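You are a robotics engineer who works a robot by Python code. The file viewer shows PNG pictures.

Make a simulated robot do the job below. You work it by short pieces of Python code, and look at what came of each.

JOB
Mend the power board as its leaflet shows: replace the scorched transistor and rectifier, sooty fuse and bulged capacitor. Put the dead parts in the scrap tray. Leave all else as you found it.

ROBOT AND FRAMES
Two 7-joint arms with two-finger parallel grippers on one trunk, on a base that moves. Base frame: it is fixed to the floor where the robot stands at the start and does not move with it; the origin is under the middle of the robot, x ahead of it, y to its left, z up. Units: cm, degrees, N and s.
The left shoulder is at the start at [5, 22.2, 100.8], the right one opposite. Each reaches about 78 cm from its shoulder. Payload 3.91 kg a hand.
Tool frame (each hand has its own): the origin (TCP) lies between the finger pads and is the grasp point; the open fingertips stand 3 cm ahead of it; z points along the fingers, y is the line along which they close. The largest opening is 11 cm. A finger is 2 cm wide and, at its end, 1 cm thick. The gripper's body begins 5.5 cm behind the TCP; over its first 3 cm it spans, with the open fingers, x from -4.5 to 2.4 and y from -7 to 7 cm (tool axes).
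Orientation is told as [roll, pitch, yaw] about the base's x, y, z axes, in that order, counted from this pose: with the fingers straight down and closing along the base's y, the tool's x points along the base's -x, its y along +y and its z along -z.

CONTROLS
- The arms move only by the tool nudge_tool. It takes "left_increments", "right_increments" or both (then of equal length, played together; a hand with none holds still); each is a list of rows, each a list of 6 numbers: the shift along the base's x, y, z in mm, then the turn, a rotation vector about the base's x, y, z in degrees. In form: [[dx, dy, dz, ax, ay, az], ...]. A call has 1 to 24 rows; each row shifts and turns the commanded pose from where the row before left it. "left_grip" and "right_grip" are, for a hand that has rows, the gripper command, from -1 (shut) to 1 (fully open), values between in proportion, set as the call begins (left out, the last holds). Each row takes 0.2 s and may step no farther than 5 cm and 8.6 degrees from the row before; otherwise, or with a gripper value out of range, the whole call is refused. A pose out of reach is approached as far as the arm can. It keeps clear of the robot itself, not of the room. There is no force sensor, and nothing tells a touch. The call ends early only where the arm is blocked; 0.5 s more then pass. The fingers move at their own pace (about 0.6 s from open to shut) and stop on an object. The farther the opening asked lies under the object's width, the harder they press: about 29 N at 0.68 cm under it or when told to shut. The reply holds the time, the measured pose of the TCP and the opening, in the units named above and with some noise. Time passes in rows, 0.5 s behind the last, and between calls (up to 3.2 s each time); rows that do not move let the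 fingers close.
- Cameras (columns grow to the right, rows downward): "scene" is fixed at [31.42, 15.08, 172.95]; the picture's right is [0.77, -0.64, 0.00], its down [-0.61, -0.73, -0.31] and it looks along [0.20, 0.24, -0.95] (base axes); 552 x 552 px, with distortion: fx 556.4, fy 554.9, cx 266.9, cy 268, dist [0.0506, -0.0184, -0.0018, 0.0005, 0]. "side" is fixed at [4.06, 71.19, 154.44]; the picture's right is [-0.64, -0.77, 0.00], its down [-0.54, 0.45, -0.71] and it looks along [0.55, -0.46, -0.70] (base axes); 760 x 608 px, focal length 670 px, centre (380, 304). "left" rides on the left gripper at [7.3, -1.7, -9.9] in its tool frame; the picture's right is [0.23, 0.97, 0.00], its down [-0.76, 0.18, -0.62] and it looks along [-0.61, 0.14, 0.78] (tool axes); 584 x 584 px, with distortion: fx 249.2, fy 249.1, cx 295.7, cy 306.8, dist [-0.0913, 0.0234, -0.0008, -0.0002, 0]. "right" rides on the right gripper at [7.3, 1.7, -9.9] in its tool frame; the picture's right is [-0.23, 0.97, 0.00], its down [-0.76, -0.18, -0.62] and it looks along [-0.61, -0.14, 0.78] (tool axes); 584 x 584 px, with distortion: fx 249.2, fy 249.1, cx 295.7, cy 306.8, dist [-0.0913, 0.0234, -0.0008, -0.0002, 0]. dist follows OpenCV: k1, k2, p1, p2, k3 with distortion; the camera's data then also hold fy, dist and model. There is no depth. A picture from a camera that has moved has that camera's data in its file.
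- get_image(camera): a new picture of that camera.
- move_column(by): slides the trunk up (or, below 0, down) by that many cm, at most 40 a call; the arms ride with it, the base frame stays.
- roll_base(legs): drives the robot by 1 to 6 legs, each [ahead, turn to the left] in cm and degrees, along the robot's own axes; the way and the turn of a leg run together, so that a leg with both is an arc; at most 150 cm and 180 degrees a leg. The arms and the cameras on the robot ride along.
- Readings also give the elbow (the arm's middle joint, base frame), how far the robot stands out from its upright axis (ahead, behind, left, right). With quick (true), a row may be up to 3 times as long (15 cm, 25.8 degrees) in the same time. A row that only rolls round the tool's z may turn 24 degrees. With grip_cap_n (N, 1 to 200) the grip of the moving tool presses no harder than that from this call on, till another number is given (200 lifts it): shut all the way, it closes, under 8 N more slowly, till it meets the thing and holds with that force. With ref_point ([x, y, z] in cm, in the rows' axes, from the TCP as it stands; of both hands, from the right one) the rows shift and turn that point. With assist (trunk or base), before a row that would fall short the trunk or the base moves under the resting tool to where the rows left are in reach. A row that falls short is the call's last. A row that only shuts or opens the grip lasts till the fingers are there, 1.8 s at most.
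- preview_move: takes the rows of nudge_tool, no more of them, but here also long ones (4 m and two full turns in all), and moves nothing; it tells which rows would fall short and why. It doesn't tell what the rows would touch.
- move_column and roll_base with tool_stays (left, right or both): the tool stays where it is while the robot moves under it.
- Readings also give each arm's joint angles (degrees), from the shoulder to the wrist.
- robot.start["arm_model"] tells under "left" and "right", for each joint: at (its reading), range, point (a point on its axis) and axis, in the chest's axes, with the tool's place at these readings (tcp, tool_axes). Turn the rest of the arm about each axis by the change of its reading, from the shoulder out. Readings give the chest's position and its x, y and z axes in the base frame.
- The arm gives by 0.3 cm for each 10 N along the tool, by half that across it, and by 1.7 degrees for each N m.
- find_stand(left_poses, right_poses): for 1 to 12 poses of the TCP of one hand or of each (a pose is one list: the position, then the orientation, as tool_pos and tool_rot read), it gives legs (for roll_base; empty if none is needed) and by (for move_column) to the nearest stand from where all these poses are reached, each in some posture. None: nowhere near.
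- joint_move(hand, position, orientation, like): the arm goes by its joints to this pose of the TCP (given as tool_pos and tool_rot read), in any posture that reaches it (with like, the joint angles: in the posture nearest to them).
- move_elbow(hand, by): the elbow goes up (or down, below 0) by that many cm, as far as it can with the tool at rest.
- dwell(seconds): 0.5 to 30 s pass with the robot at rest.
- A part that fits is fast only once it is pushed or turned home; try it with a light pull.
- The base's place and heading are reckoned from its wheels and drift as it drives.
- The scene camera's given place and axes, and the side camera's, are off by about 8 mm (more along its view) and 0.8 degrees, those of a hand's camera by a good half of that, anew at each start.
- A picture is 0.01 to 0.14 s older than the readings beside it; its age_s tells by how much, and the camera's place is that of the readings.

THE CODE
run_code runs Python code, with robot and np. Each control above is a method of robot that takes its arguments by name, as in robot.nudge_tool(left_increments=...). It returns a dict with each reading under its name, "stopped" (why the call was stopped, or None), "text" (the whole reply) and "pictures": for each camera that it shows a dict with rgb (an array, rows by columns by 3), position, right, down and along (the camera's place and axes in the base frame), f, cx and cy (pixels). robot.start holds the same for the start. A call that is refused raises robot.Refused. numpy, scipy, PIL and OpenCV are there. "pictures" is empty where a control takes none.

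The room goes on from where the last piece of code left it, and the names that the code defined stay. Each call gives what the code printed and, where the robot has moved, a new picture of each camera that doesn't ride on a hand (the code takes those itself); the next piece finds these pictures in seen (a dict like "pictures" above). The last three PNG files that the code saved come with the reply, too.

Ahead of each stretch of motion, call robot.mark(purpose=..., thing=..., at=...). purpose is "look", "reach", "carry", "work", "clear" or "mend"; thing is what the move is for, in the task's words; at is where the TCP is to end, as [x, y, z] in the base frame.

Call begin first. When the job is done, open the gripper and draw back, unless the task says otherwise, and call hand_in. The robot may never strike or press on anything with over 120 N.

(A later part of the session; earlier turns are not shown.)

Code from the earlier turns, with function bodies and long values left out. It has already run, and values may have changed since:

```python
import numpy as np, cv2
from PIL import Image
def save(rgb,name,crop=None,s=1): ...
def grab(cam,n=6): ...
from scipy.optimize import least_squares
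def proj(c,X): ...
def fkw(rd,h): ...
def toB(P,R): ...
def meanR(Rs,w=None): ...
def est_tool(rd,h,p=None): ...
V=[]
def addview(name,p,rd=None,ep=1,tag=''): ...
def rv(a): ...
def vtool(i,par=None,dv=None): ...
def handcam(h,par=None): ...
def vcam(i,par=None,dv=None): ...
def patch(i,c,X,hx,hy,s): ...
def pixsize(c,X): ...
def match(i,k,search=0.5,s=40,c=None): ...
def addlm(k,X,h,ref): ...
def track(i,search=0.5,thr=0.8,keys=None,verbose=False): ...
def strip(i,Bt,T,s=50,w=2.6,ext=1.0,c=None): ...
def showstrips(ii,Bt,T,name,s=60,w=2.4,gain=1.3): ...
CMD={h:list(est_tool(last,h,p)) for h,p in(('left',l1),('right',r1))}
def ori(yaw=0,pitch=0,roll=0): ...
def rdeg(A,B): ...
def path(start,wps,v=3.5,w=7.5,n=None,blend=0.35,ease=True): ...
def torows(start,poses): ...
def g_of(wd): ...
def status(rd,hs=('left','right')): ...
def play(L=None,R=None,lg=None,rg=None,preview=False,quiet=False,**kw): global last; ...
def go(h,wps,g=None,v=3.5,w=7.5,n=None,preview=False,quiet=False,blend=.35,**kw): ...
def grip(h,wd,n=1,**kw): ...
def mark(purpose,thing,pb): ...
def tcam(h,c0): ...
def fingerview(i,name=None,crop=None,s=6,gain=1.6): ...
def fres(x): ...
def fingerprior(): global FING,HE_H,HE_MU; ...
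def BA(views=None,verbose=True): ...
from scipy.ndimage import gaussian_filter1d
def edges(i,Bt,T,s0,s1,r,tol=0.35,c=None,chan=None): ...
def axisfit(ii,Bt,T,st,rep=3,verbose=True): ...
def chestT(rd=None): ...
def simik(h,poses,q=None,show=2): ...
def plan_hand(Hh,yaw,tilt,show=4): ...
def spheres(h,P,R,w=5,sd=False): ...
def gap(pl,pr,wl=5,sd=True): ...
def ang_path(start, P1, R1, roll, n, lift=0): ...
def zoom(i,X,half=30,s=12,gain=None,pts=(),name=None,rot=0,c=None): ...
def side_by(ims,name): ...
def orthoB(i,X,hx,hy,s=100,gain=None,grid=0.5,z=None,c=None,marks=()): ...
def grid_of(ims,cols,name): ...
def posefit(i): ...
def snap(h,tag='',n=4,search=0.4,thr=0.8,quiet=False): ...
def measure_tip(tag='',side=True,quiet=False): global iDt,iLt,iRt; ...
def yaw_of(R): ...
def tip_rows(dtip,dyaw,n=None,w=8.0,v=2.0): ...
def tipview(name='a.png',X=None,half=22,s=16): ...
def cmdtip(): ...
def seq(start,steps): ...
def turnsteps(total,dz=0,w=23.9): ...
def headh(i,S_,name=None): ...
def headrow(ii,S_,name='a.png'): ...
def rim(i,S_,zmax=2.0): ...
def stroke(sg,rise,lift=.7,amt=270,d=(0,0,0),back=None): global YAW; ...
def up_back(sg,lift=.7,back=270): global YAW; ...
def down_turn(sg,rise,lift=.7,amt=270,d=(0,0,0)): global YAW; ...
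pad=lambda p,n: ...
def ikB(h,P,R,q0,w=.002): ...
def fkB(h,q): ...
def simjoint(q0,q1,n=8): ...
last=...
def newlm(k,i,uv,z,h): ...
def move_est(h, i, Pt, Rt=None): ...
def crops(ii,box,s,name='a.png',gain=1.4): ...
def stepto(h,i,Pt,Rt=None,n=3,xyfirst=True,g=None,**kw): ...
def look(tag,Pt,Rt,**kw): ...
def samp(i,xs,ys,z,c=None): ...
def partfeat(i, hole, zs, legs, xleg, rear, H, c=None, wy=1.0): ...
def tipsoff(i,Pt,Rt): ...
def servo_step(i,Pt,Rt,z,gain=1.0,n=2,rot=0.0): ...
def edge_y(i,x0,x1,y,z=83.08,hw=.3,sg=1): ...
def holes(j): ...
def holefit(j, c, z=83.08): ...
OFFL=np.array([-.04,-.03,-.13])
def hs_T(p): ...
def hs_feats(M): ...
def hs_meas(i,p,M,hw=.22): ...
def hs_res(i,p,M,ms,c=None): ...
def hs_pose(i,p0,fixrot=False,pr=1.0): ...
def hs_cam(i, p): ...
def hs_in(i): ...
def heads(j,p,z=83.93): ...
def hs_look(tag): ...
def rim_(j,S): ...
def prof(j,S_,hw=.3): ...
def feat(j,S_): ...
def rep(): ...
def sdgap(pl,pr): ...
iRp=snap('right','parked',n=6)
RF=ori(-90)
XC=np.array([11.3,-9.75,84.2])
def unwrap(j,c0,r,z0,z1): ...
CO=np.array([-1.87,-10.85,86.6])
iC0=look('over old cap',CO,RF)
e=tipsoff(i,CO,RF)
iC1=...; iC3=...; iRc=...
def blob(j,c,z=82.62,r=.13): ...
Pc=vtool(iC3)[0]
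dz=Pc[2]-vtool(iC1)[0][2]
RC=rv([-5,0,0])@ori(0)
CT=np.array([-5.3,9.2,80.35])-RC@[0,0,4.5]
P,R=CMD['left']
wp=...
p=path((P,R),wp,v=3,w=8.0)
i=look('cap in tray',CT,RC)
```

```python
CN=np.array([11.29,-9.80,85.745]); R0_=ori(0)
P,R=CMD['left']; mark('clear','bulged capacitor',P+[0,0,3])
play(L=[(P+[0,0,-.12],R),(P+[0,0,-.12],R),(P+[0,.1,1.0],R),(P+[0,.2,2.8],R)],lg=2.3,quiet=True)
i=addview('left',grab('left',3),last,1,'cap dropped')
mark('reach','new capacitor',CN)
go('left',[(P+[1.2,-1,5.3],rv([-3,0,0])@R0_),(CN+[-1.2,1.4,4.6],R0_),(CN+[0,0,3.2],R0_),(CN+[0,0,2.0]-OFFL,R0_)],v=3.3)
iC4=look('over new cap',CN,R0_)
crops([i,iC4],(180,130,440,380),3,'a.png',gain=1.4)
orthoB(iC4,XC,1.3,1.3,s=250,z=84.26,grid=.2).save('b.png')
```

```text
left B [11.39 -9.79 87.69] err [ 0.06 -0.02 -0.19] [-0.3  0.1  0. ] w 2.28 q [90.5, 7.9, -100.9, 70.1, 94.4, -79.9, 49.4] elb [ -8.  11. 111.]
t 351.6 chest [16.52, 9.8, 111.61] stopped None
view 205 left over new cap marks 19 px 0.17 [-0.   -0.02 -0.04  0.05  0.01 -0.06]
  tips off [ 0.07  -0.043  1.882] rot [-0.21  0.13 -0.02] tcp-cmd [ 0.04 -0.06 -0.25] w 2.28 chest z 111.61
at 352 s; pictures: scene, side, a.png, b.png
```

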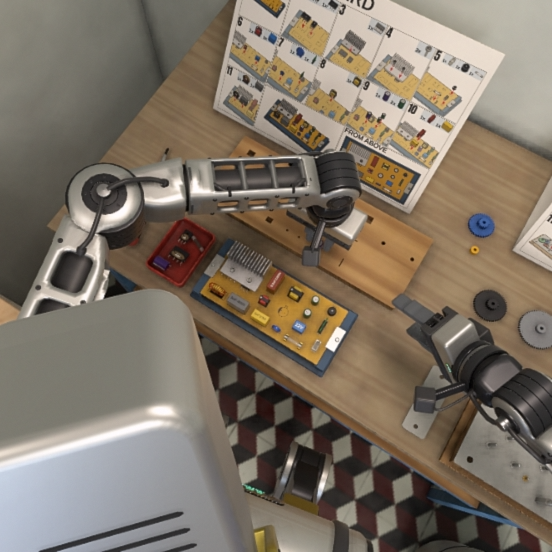

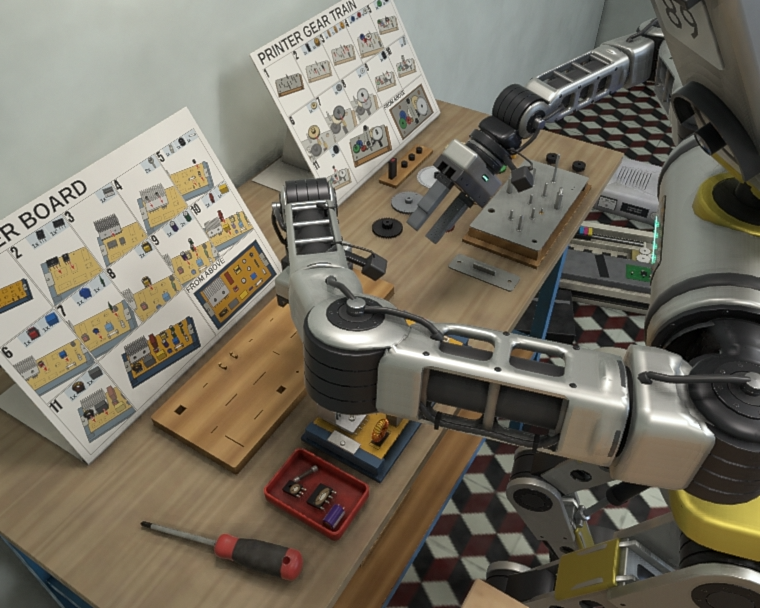

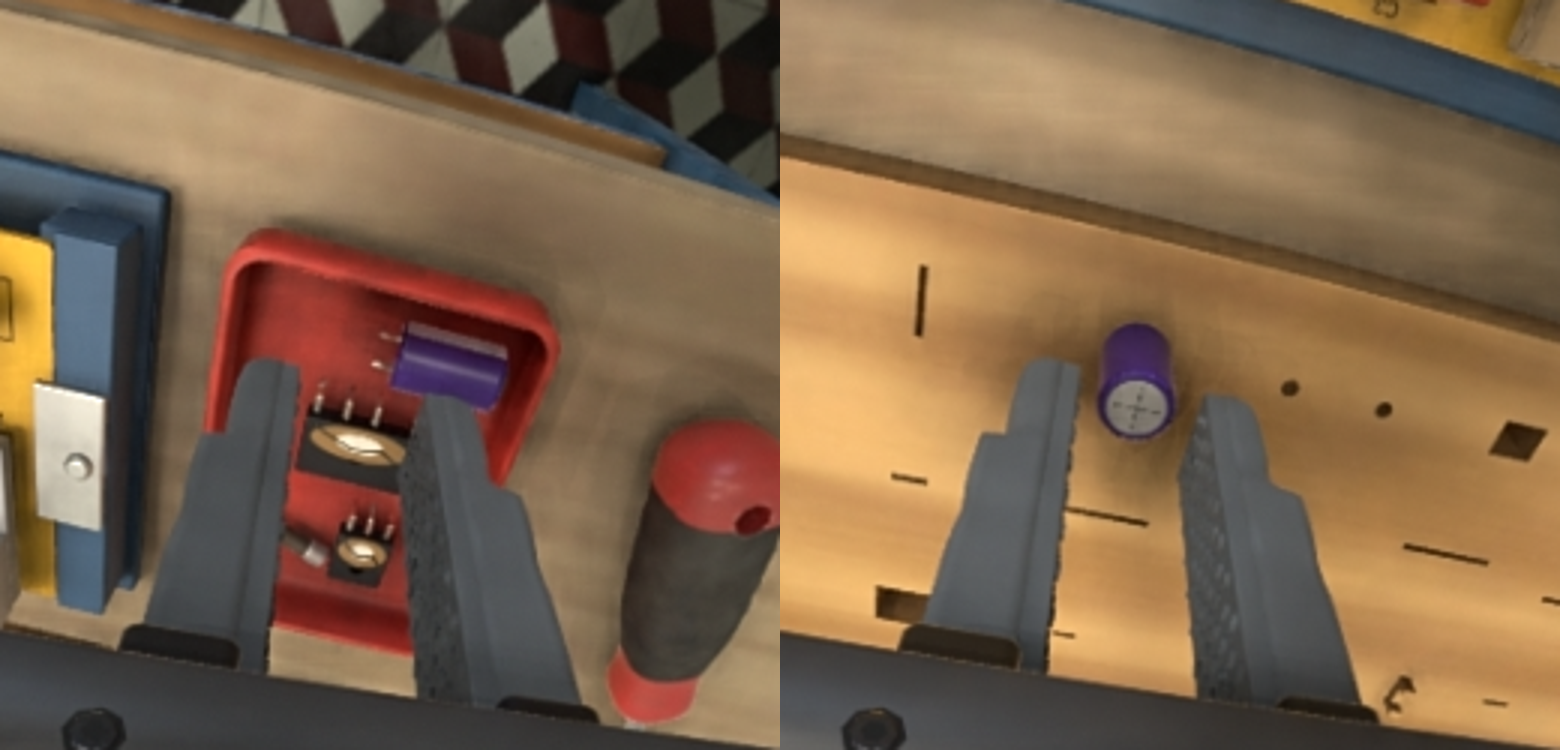

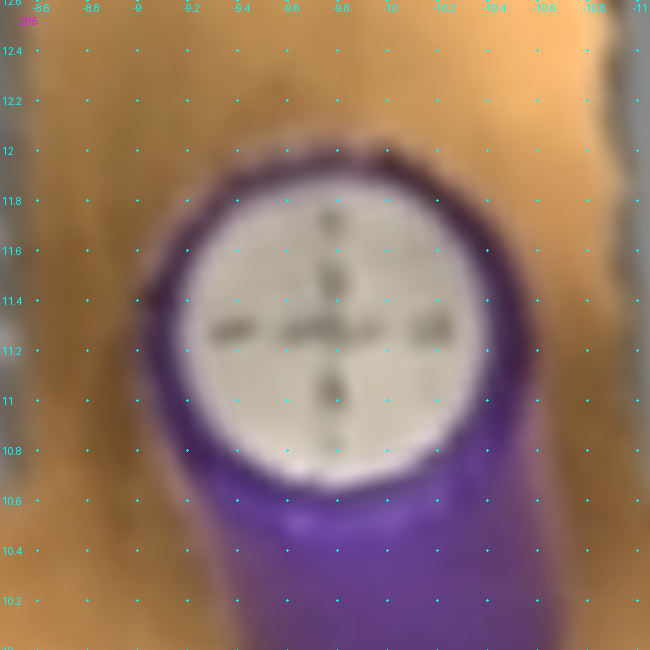

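```python
CN=np.array([11.28,-9.78,85.745])
servo_step(iC4,CN,R0_,-0.05,gain=.6,n=3)
iC5=look('new cap down',CN,R0_); e=tipsoff(iC5,CN,R0_)
def disc(j,c,z,r=.62):
    c=np.array(c[:2],float); th=np.radians(np.arange(0,360,10)); rs=np.arange(r-.15,r+.15,.004); cam=vcam(j); img=np.asarray(cam['rgb'],np.float32)[...,1]
    for it in range(3):
        X=np.stack([c[0]+rs[None]*np.cos(th)[:,None],c[1]+rs[None]*np.sin(th)[:,None],np.full((len(th),len(rs)),z)],-1)
        uv=proj(cam,X.reshape(-1,3)).reshape(len(th),-1,2).astype(np.float32); a=cv2.remap(img,uv[...,0],uv[...,1],cv2.INTER_CUBIC)
        g=gaussian_filter1d(a,6,axis=1,order=1); rr=rs[g.argmin(1)]; pts=c+rr[:,None]*np.c_[np.cos(th),np.sin(th)]
        s=least_squares(lambda p:np.hypot(*(pts-p[:2]).T)-p[2],[*c,r],loss='soft_l1',f_scale=.01); c=s.x[:2]
    return s.x.round(3)
for j in(98,101,iC4,iC5): print(j,disc(j,CN,84.26),vcam(j)['C'].round(1))
if np.hypot(e[0],e[1])<.15 and abs(e[2])<.25:
    grip('left',0.7,quiet=True); iC6=look('new cap gripped',CN,R0_); print(disc(iC6,CN,84.26))
    crops([iC5,iC6],(240,190,360,330),5,'a.png',gain=1.6)
```

```text
view 206 left new cap down marks 14 px 0.18 [ 0.05  0.02 -0.06  0.01 -0.02 -0.03]
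  tips off [-0.03  -0.043  0.044] rot [-0.22  0.04 -0.02] tcp-cmd [-0.03 -0.08 -0.15] w 2.28 chest z 111.61
98 [11.278 -9.786  0.605] [ 9.1 -1.7 95.9]
101 [11.281 -9.786  0.606] [ 9.2 -1.6 94.9]
205 [11.272 -9.785  0.614] [  4.1 -11.5  97.5]
206 [11.271 -9.784  0.615] [  4.  -11.5  95.7]
view 207 left new cap gripped marks 14 px 0.17 [ 0.05  0.02 -0.06  0.01  0.01 -0.04]
  tips off [-0.031 -0.046  0.038] rot [-0.23  0.02 -0.03] tcp-cmd [-0.03 -0.08 -0.16] w 1.48 chest z 111.6
[11.276 -9.837  0.609]
at 353 s; pictures: scene, side, a.png
```

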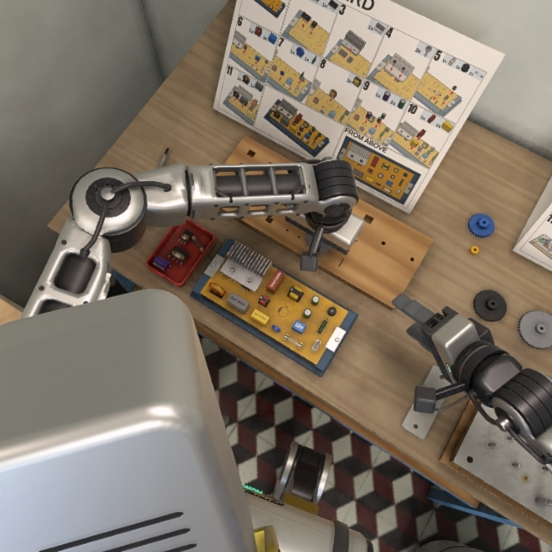

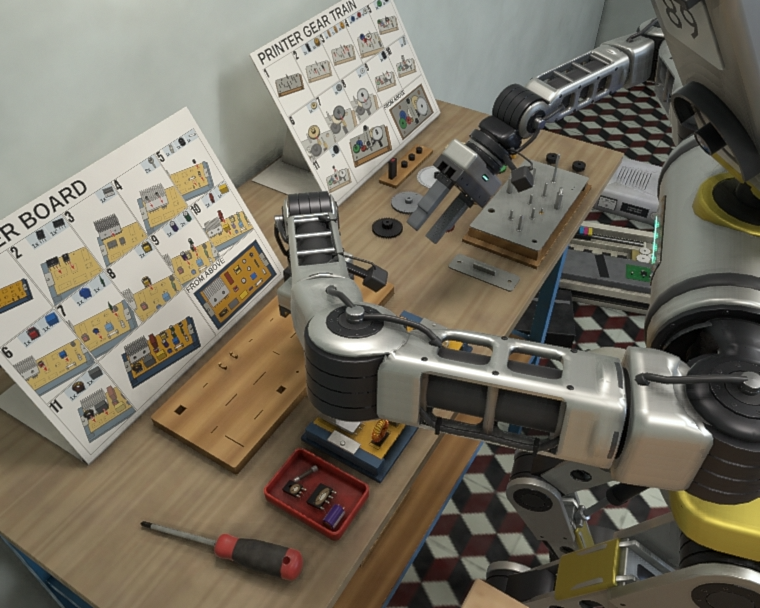

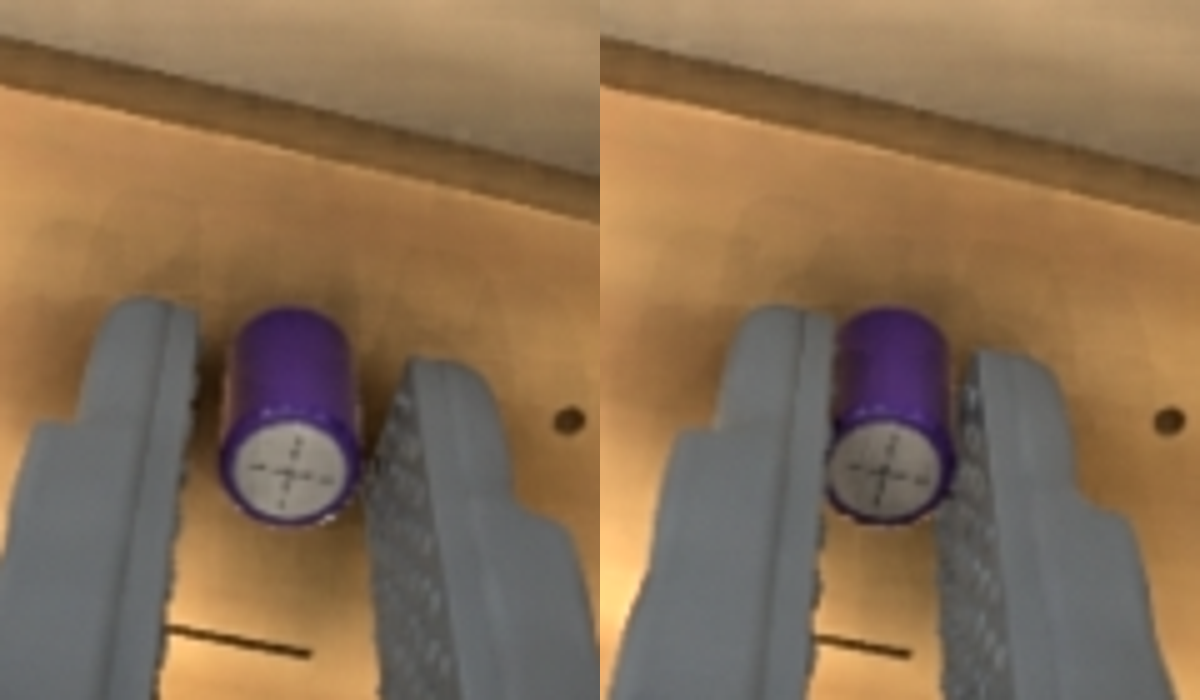

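```python
P6,R6=vtool(iC6); top6=np.r_[disc(iC6,CN,84.26)[:2],84.26]; TOPT=R6.T@(top6-P6); AXT=R6.T@np.array([0,0,-1.]); print(TOPT,AXT)
HOLE=np.array([-1.857,-10.885,82.62]); CS=HOLE+[0,0,2.505]-R6@TOPT; print(CS)
P,R=CMD['left']; mark('carry','new capacitor',CS)
play(L=[(P+[0,0,.35],R),(P+[0,0,1.1],R)]+path((P+[0,0,1.1],R),[(P+[-1,0,4.6],R),(CS+[1.2,0,3.8],R),(CS+[0,0,3.1]-OFFL,R)],v=2.6,ease=False))
iC7=look('cap hover',CS,R6)
def capz(i): P,R=vtool(i); return P+R@TOPT
t=capz(iC7); print('top by tool',t.round(3),'by disc',disc(iC7,t,t[2]),'holes',blob(iC7,(-1.86,-10.55),r=.1),blob(iC7,(-1.86,-11.27)))
crops([iC6,iC7],(240,190,360,330),5,'a.png',gain=1.6)
grid_of([orthoB(iC7,HOLE,1.1,1.1,s=250,z=82.62,grid=.2),orthoB(iC7,HOLE,1.1,1.1,s=250,z=t[2],grid=.2),orthoB(iC7,HOLE,1.1,1.1,s=250,z=t[2]-2.5,grid=.2)],3,'b.png')
```

```text
[-0.02673444 -0.01612658  1.52303214] [-0.00033658  0.00398552  0.999992  ]
[ -1.88321102 -10.86279068  86.64796468]
left B [ -2.07 -10.75  89.75] err [-0.23  0.08 -0.13] [-0.3 -0.   0.1] w 1.48 q [96.0, 19.8, -101.8, 108.6, 92.3, -78.7, 75.6] elb [-11.  16. 114.]
t 355.5 chest [16.46, 9.87, 111.67] stopped None
view 208 left cap hover marks 15 px 0.2 [-0.02 -0.03  0.    0.01 -0.    0.02]
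  tips off [-0.196  0.089  3.08 ] rot [-0.02 -0.05  0.12] tcp-cmd [-0.24  0.06 -0.15] w 1.48 chest z 111.67
top by tool [ -2.054 -10.795  88.205] by disc [ -2.058 -10.791   0.608] holes [ -1.848 -10.48 ] [ -1.861 -11.248]
at 355 s; pictures: scene, side, a.png, b.png
```

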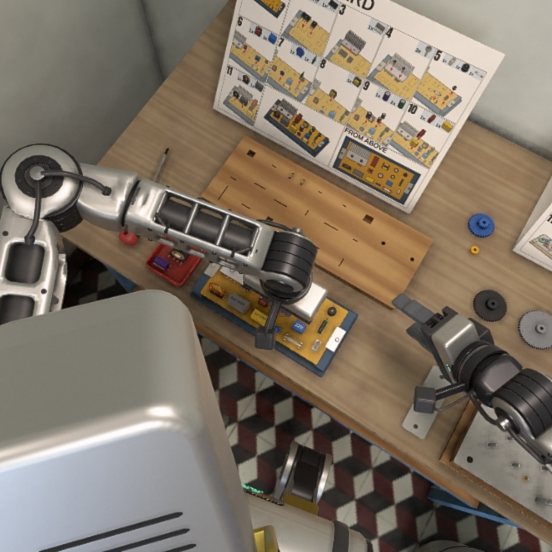

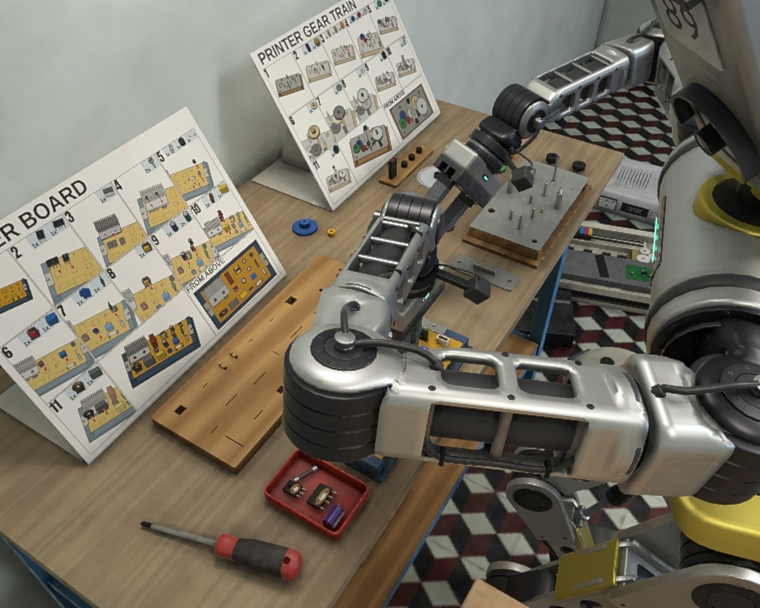

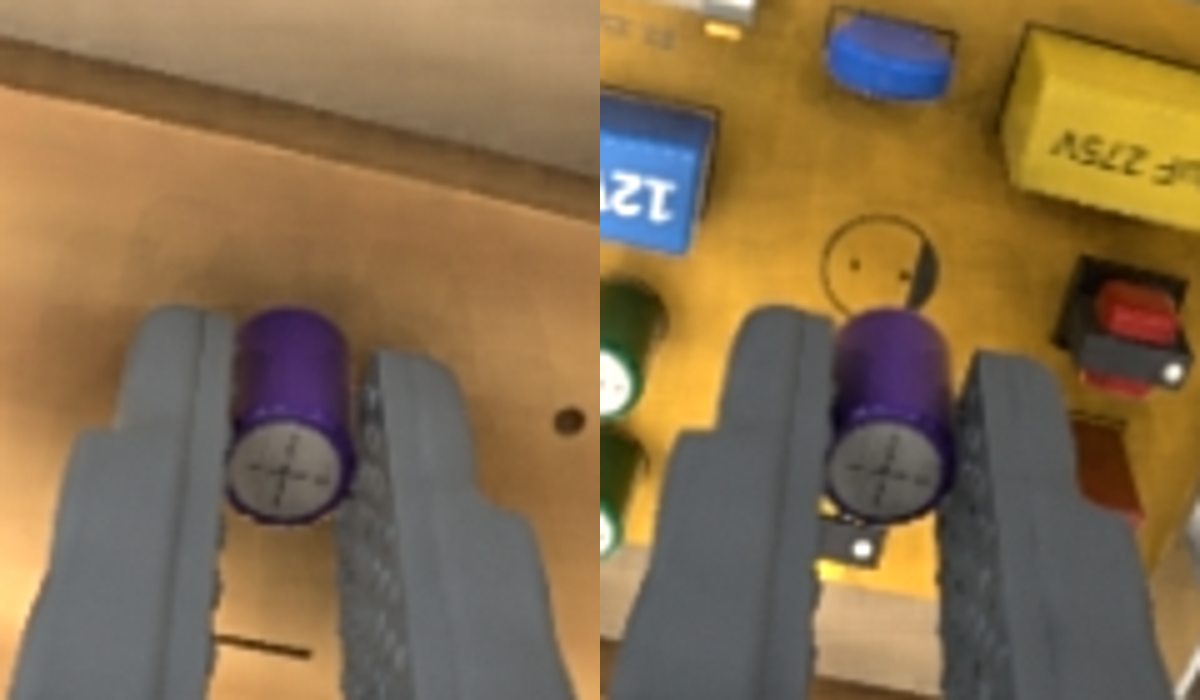

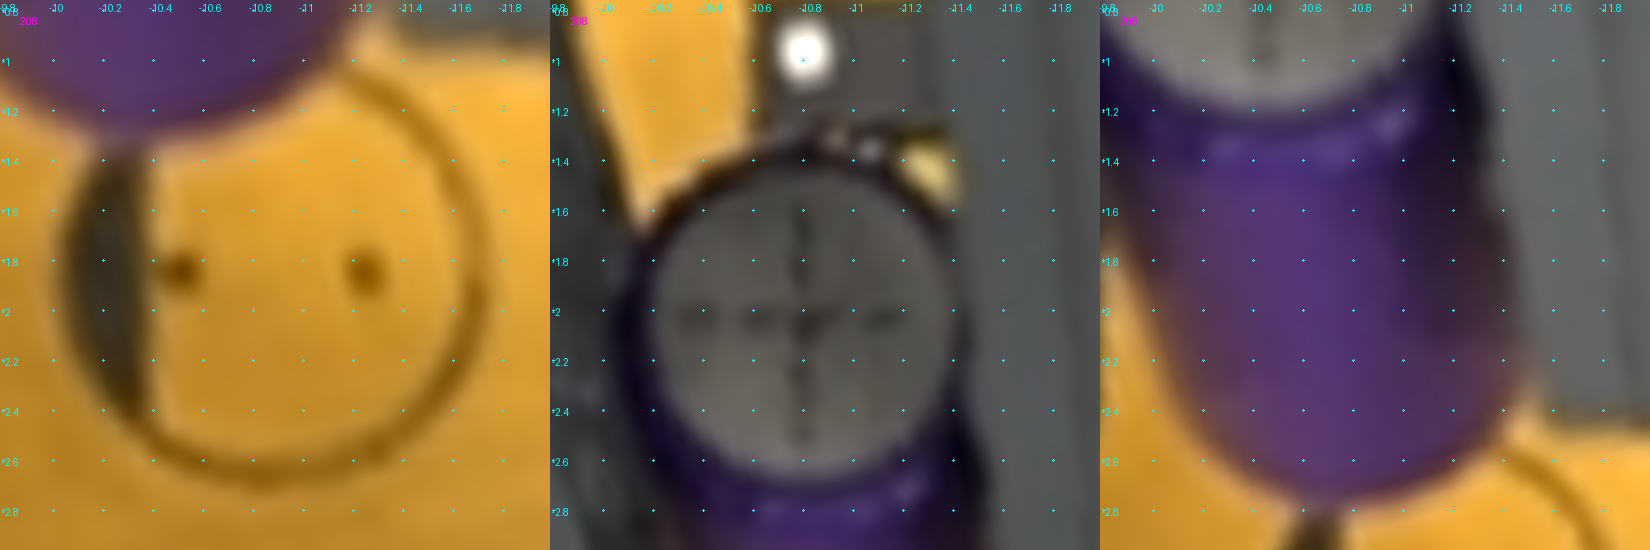

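```python
def arc(j,c,z,r=.75,a0=125,a1=235):
    c=np.array(c[:2],float); th=np.radians(np.arange(a0,a1,4)); rs=np.arange(r-.2,r+.2,.004); cam=vcam(j); img=np.asarray(cam['rgb'],np.float32)[...,1]
    for it in range(3):
        X=np.stack([c[0]+rs[None]*np.cos(th)[:,None],c[1]+rs[None]*np.sin(th)[:,None],np.full((len(th),len(rs)),z)],-1)
        uv=proj(cam,X.reshape(-1,3)).reshape(len(th),-1,2).astype(np.float32); a=cv2.remap(img,uv[...,0],uv[...,1],cv2.INTER_CUBIC)
        g=gaussian_filter1d(a,6,axis=1,order=1); rr=rs[g.argmax(1)]; pts=c+rr[:,None]*np.c_[np.cos(th),np.sin(th)]
        s=least_squares(lambda p:np.hypot(*(pts-p[:2]).T)-r,c,loss='soft_l1',f_scale=.01); c=s.x[:2]
    return s.x.round(3)
def cross(j,c,z):
    cam=vcam(j); img=np.asarray(cam['rgb'],np.float32).mean(2); th=np.radians(np.arange(-20,20,.25)); rs=np.arange(.15,.45,.02); tot=0
    for k in range(4):
        X=np.stack([c[0]+rs[None]*np.cos(th+k*np.pi/2)[:,None],c[1]+rs[None]*np.sin(th+k*np.pi/2)[:,None],np.full((len(th),len(rs)),z)],-1)
        uv=proj(cam,X.reshape(-1,3)).reshape(len(th),-1,2).astype(np.float32); tot=tot+cv2.remap(img,uv[...,0],uv[...,1],cv2.INTER_CUBIC).mean(1)
    return round(float(np.degrees(th[gaussian_filter1d(tot,8).argmin()])),1)
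for j,z in((iC4,84.26),(iC5,84.26),(iC6,84.26),(iC7,capz(iC7)[2])):
    c0=CN if z<85 else capz(j); d=disc(j,c0,z); b=arc(j,d,z-2.5); print(j,d,b,'bottom-top',(b-d[:2]).round(3),'twist',cross(j,d,z))
iRd=snap('right','cap hover',n=8); t=capz(iC7)
zoom(iRd,t-[0,0,2.5],22,20,name='b.png',pts=[t+[0,-.375,-2.5-k] for k in(0,.5)])
```

```text
205 [11.272 -9.785  0.614] [11.267 -9.776] bottom-top [-0.005  0.009] twist 0.2
206 [11.271 -9.784  0.615] [11.273 -9.772] bottom-top [0.002 0.012] twist 1.5
207 [11.276 -9.837  0.609] [11.277 -9.798] bottom-top [0.001 0.039] twist 0.0
208 [ -2.058 -10.791   0.608] [ -2.043 -10.771] bottom-top [0.015 0.02 ] twist 0.2
view 209 right cap hover marks 24 px 0.19 [-0.08 -0.04  0.06  0.02 -0.03  0.02]
at 355 s; pictures: b.png
```

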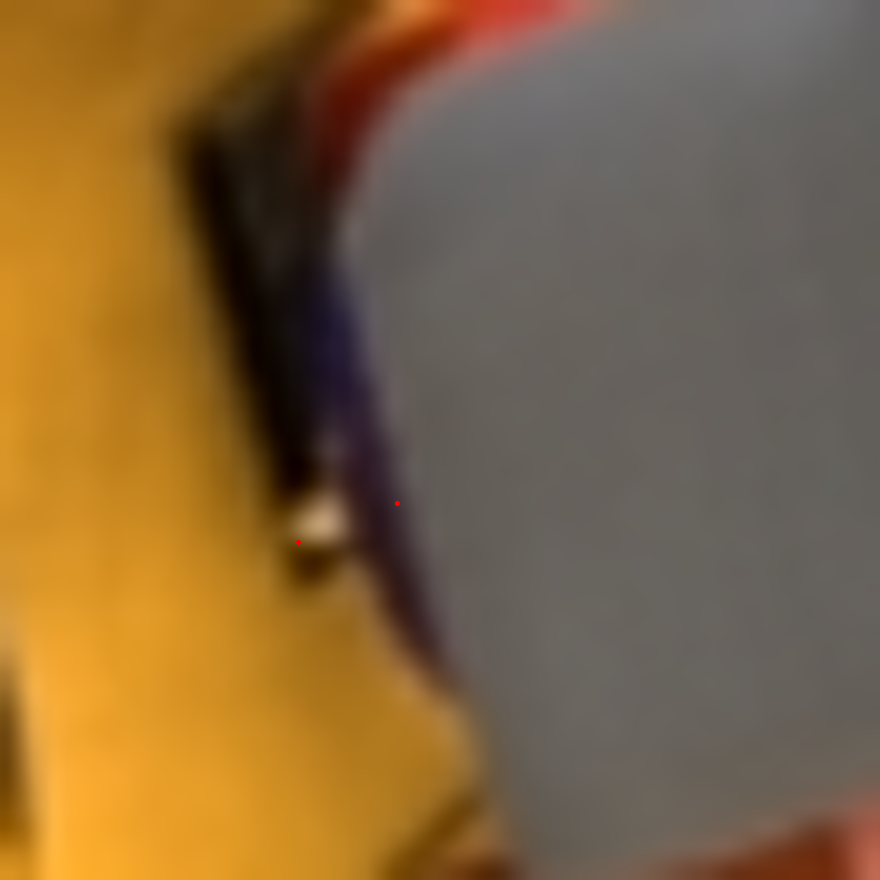

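```python
TT=np.array([-1.87,-10.887,85.125])
def cap_look(tag):
    i=snap('left',tag,quiet=True,n=6); t=capz(i); d=disc(i,t,t[2]); e=np.r_[(d[:2]+t[:2])/2,t[2]]-TT
    print(i,tag,'off',e.round(3),'disc-tool',(d[:2]-t[:2]).round(3),'twist',cross(i,d,t[2]),'tcp-cmd',(vtool(i)[0]-CMD['left'][0]).round(2),'w',last['left_gripper_width']); return i,e
e=capz(iC7)-TT; P,R=CMD['left']; d=np.array([-.25*e[0],-.25*e[1],.85-e[2]])
play(L=[(P+d*[1,1,f],R) for f in(.4,.8,1)],quiet=True)
i,e=cap_look('cap near')
P,R=CMD['left']; d=np.array([-.85*e[0],-.85*e[1],.62-e[2]])
play(L=[(P+d,R)],quiet=True)
i,e=cap_look('cap near 2')
crops([i],(240,190,360,330),5,'a.png',gain=1.6)
```

```text
210 cap near off [-0.015  0.02   0.781] disc-tool [-0.004  0.004] twist 0.0 tcp-cmd [-0.11  0.01 -0.22] w 1.46
211 cap near 2 off [0.049 0.048 0.673] disc-tool [-0.002  0.004] twist 0.0 tcp-cmd [-0.06  0.06 -0.17] w 1.46
at 357 s; pictures: scene, side, a.png
```

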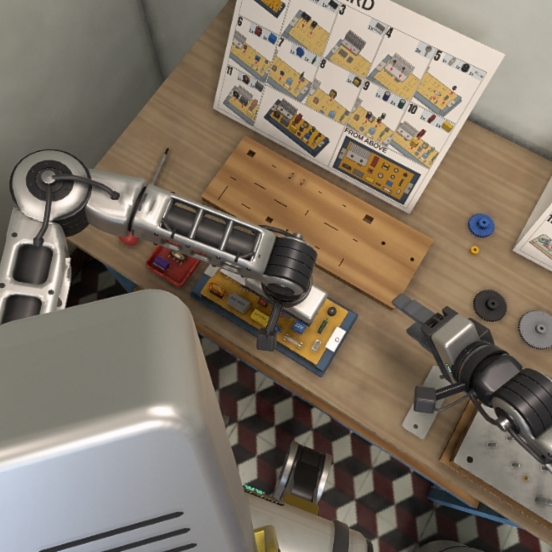

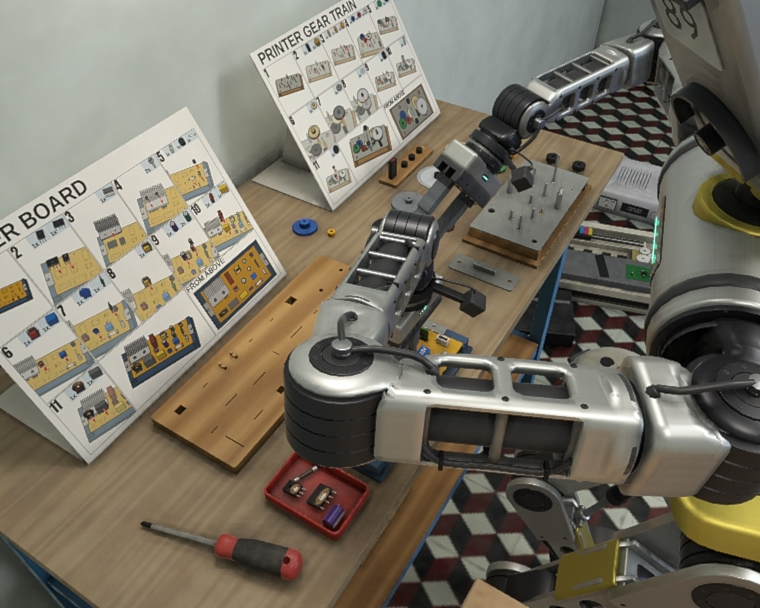

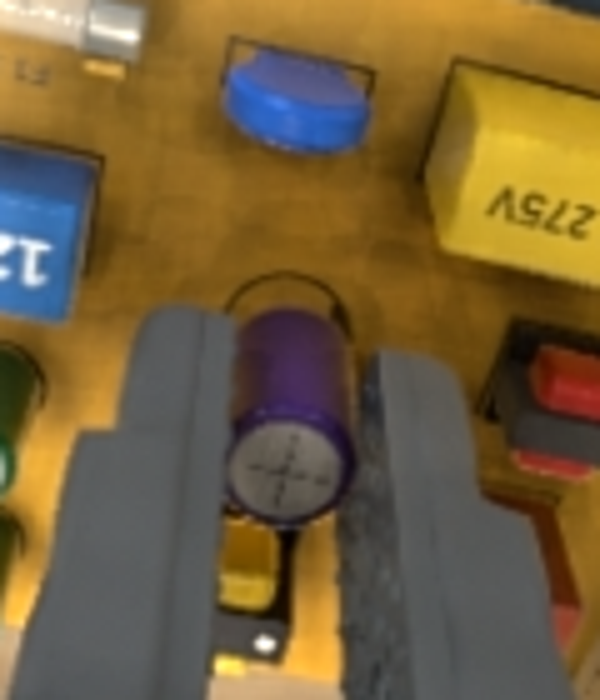

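```python
P,R=CMD['left']
play(L=[(P+[-.055,-.055,-.08],R),(P+[-.055,-.055,-.2],R),(P+[-.055,-.055,-.35],R)],quiet=True)
i,e=cap_look('cap entering')
if e[2]<.4:
    P,R=CMD['left']; mark('work','new capacitor',CS)
    play(L=[(P+[-.5*e[0],-.5*e[1],-(e[2]+.22)*f],R) for f in(.4,.8,1)],quiet=True)
    i,e=cap_look('cap pressed')
crops([i],(240,190,360,330),5,'a.png',gain=1.6)
```

```text
212 cap entering off [-0.018 -0.1    0.472] disc-tool [-0.002  0.004] twist 0.0 tcp-cmd [-0.07 -0.04 -0.02] w 1.46
at 358 s; pictures: scene, side, a.png
```

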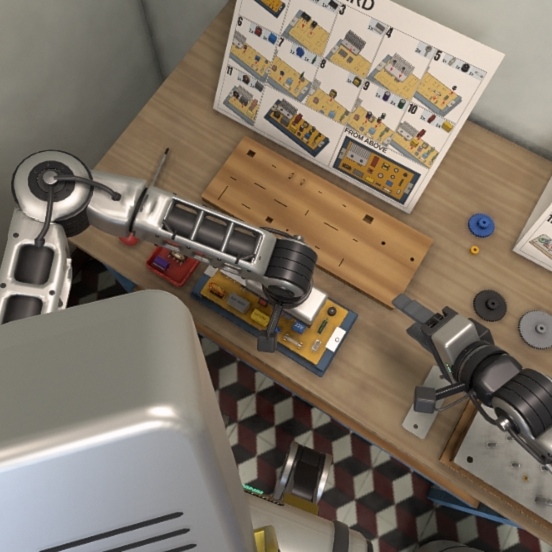

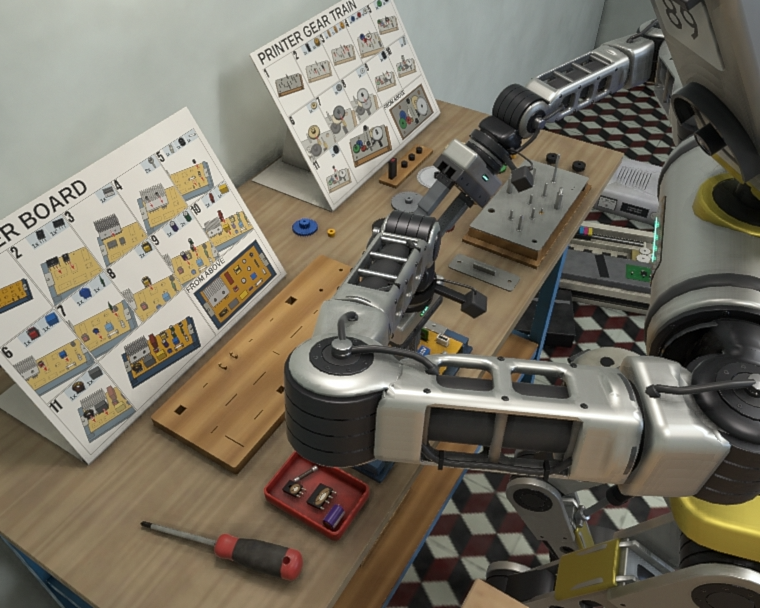

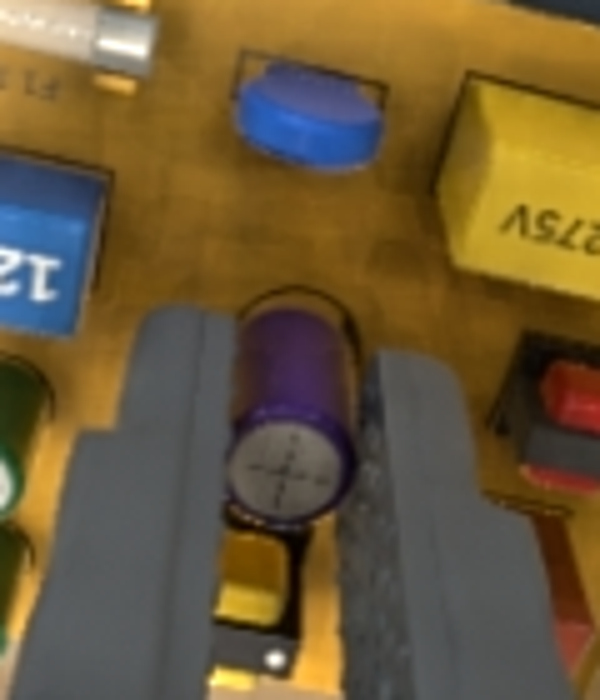

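```python
P,R=CMD['left']
play(L=[(P+[.01,.04,.08],R),(P+[.015,.09,.07],R),(P+[.015,.12,.03],R)],quiet=True)
i,e=cap_look('cap slid')
crops([i],(240,190,360,330),5,'a.png',gain=1.6)
```

```text
213 cap slid off [0.023 0.023 0.352] disc-tool [-0.001  0.005] twist 0.5 tcp-cmd [-0.05 -0.03 -0.17] w 1.46
at 358 s; pictures: scene, side, a.png
```

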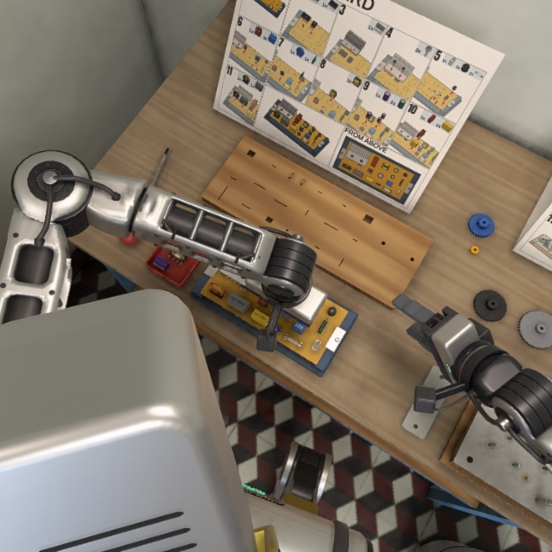

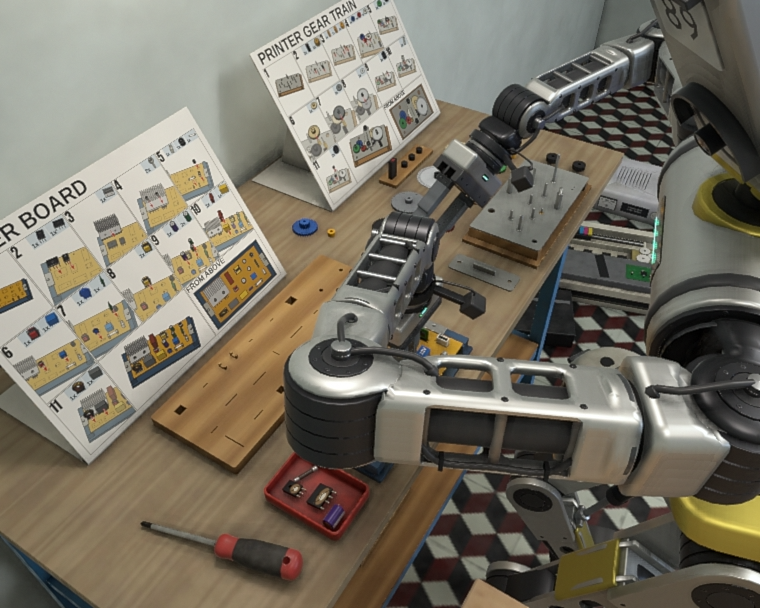

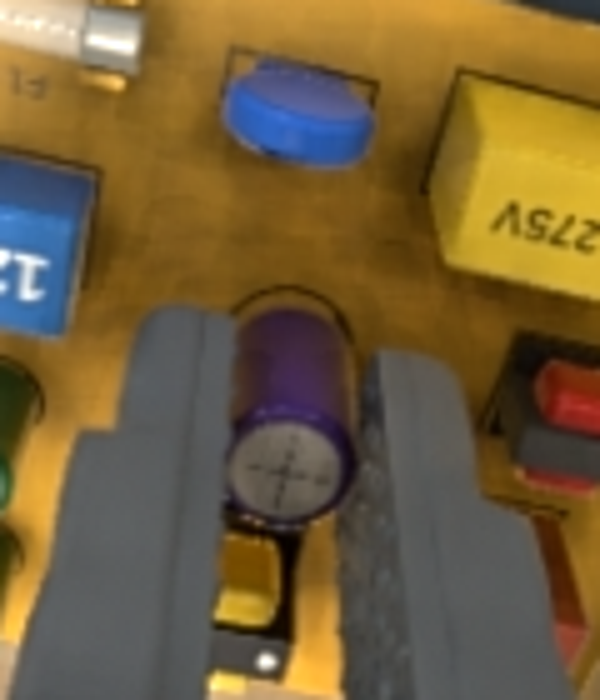

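```python
P,R=CMD['left']; mark('work','new capacitor',CS)
play(L=[(P+[-.01,-.015,-(e[2]+.32)*f],R) for f in(.35,.7,1)],quiet=True)
i,e=cap_look('cap pressed'); iC8=i
crops([i],(240,190,360,330),5,'a.png',gain=1.6)
```

```text
214 cap pressed off [ 0.031  0.005 -0.013] disc-tool [-0.002  0.004] twist 0.8 tcp-cmd [-0.03 -0.04  0.14] w 1.46
at 359 s; pictures: scene, side, a.png
```

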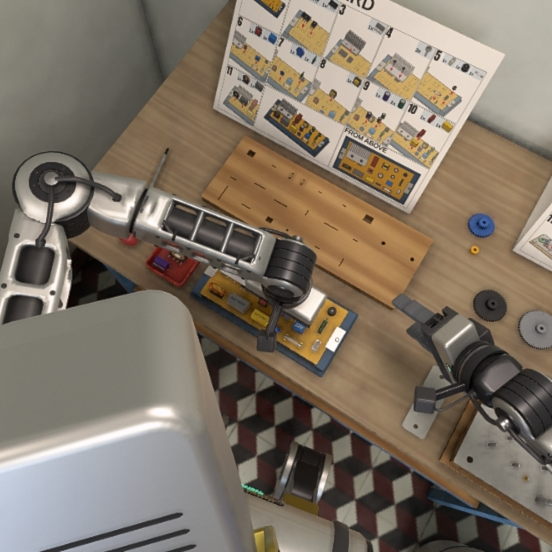

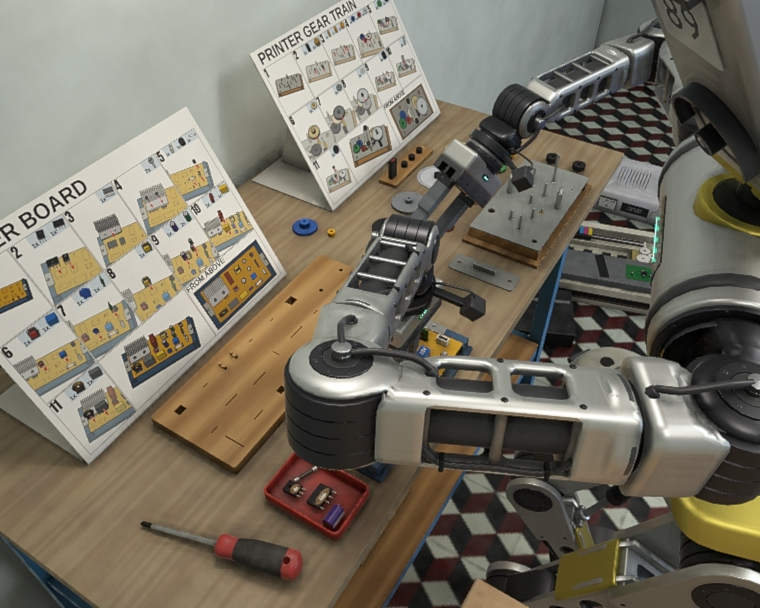

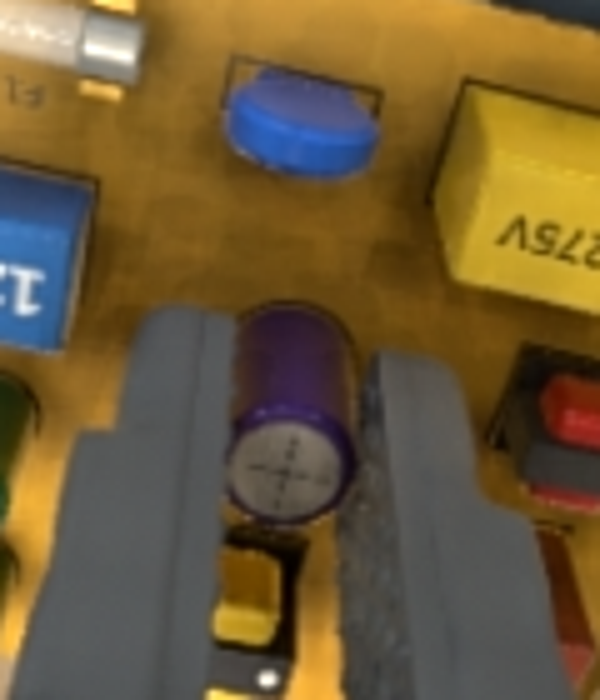

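```python
P,R=CMD['left']; mark('clear','new capacitor',P+[0,0,3.2])
play(L=[(P+[0,0,.15],R),(P+[0,0,.3],R),(P+[0,0,1.4],R),(P+[0,0,3.2],R)],lg=2.7,quiet=True)
iC9=snap('left','cap left',n=6); d=disc(iC9,TT,85.125); print(d,arc(iC9,d,82.62),cross(iC9,d,85.125))
iRe=snap('right','done',n=8); print(disc(iRe,TT,85.125))
crops([iC9],(120,60,480,380),3,'a.png',gain=1.4)
side_by([zoom(iRp,np.array([-1.87,-10.85,83.8]),40,8),zoom(iRe,np.array([-1.87,-10.85,83.8]),40,8)],'b.png')
```

```text
view 215 left cap left marks 16 px 0.34 [-0.03  0.01  0.02  0.   -0.04 -0.01]
[ -1.846 -10.87    0.611] [ -1.964 -10.844] 0.2
view 216 right done marks 24 px 0.12 [-0.04 -0.03  0.01  0.01 -0.02  0.03]
[ -1.861 -10.895   0.619]
at 360 s; pictures: scene, side, a.png, b.png
```

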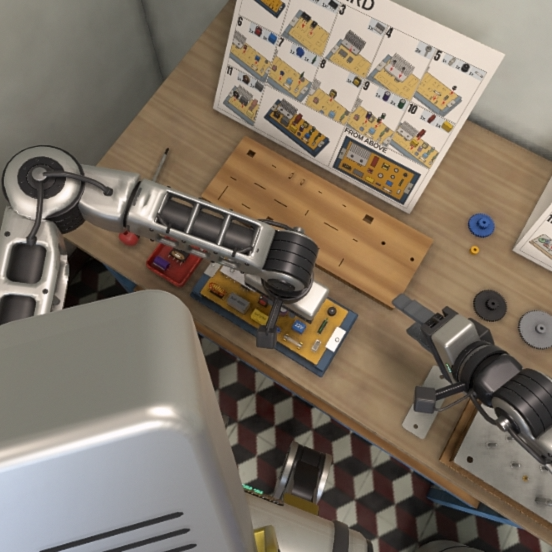

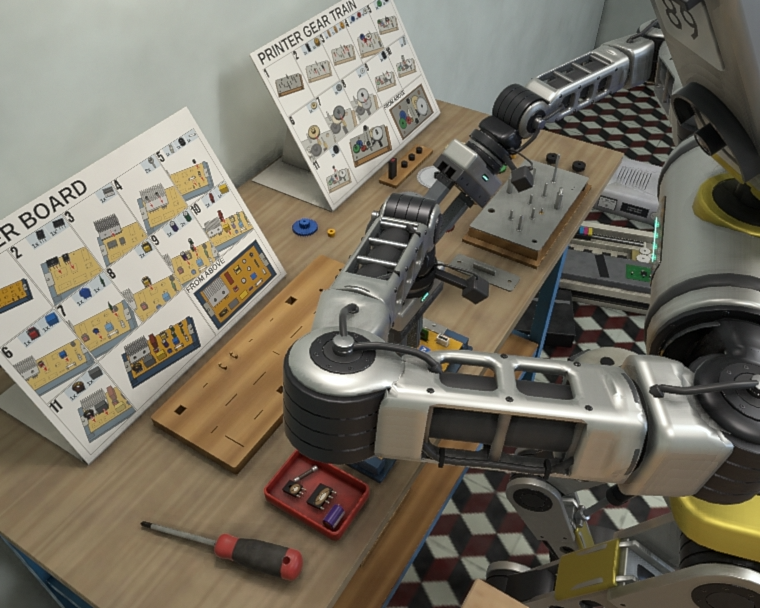

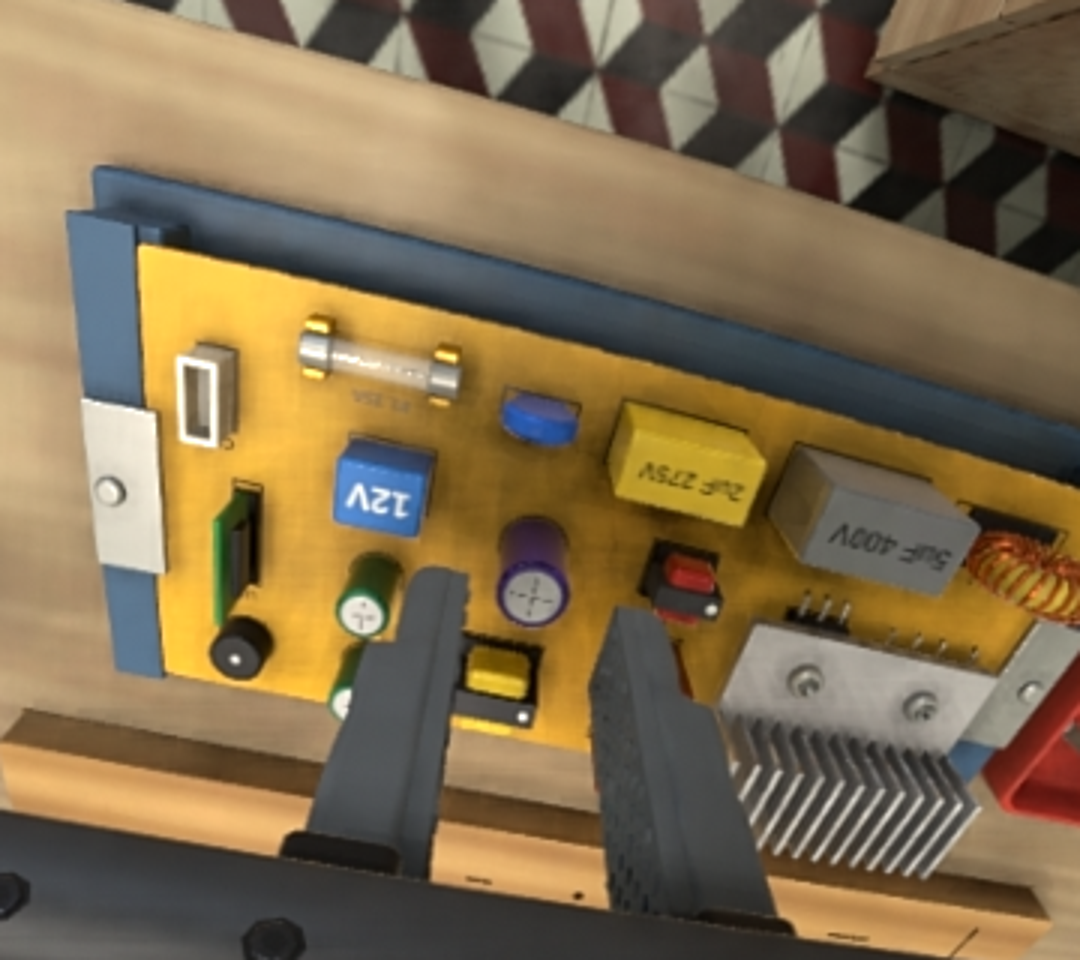

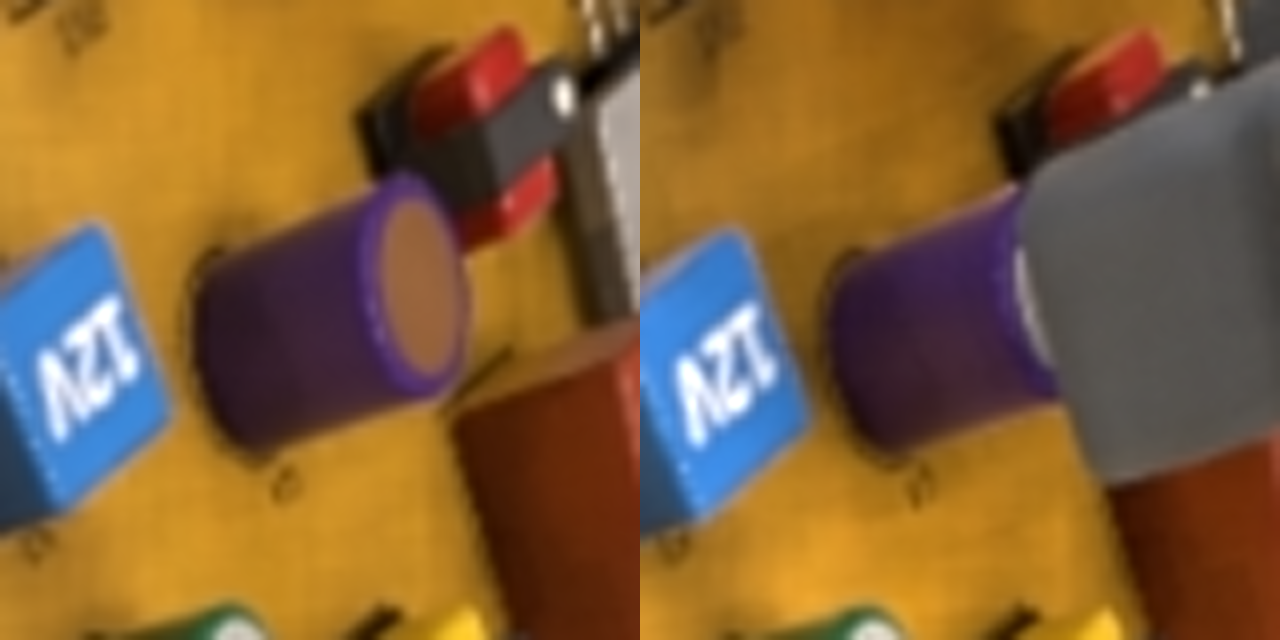

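```python
P,R=CMD['left']; Pr0,Rr0=CMD['right']
pl=path((P,R),[(P+[-.3,1,4],R),(np.array([-4,12,104.]),ori(0,-5))],v=3.2,blend=.8)
pr_=path((Pr0,Rr0),[(np.array([3,-33,105.]),rv([-12,0,0])@Rr0)],n=len(pl))
t=robot.preview_move(left_increments=torows(CMD['left'],pl),right_increments=torows(CMD['right'],pr_))['text']; print(t,[round(gap(a,b,11),1) for a,b in zip(pl,pr_)])
if 'every row is in reach' in t:
    mark('clear','power board',pl[-1][0])
    play(L=pl,R=pr_,lg=11,rg=11)
    iZ=snap('left','final',n=6); iZs=addview('scene',grab('scene',8)); iZd=addview('side',grab('side',8))
    save(V[iZ]['c0']['rgb'],'a.png',s=2)
    side_by([Image.fromarray(np.clip(V[j]['c0']['rgb'],0,255).astype(np.uint8)).crop((100,0,552,420)).resize((904,840),Image.BICUBIC) for j in(6,iZs)],'b.png')
```

```text
every row is in reach [8.9, 10.7, 12.8, 15.2, 18.0, 20.9, 24.0, 27.2, 30.5, 32.1]
left B [ -4.18  11.93 103.95] err [-0.18 -0.07 -0.05] [-0.3  0.2 -0.1] w 10.99 q [110.7, 61.3, -92.2, 115.0, 102.8, -96.4, 42.0] elb [-28.  30. 117.]
right B [  2.84 -32.99 105.28] err [-0.16  0.01  0.28] [0.1 0.1 0. ] w 10.97 q [86.9, 80.5, -65.6, 134.9, -80.6, 67.4, -95.5] elb [-15. -68. 112.]
t 362.8 chest [16.45, 9.87, 111.67] stopped None
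view 217 left final marks 29 px 0.16 [ 0.01  0.06  0.04  0.01 -0.02 -0.02]
at 363 s; pictures: scene, side, a.png, b.png
```

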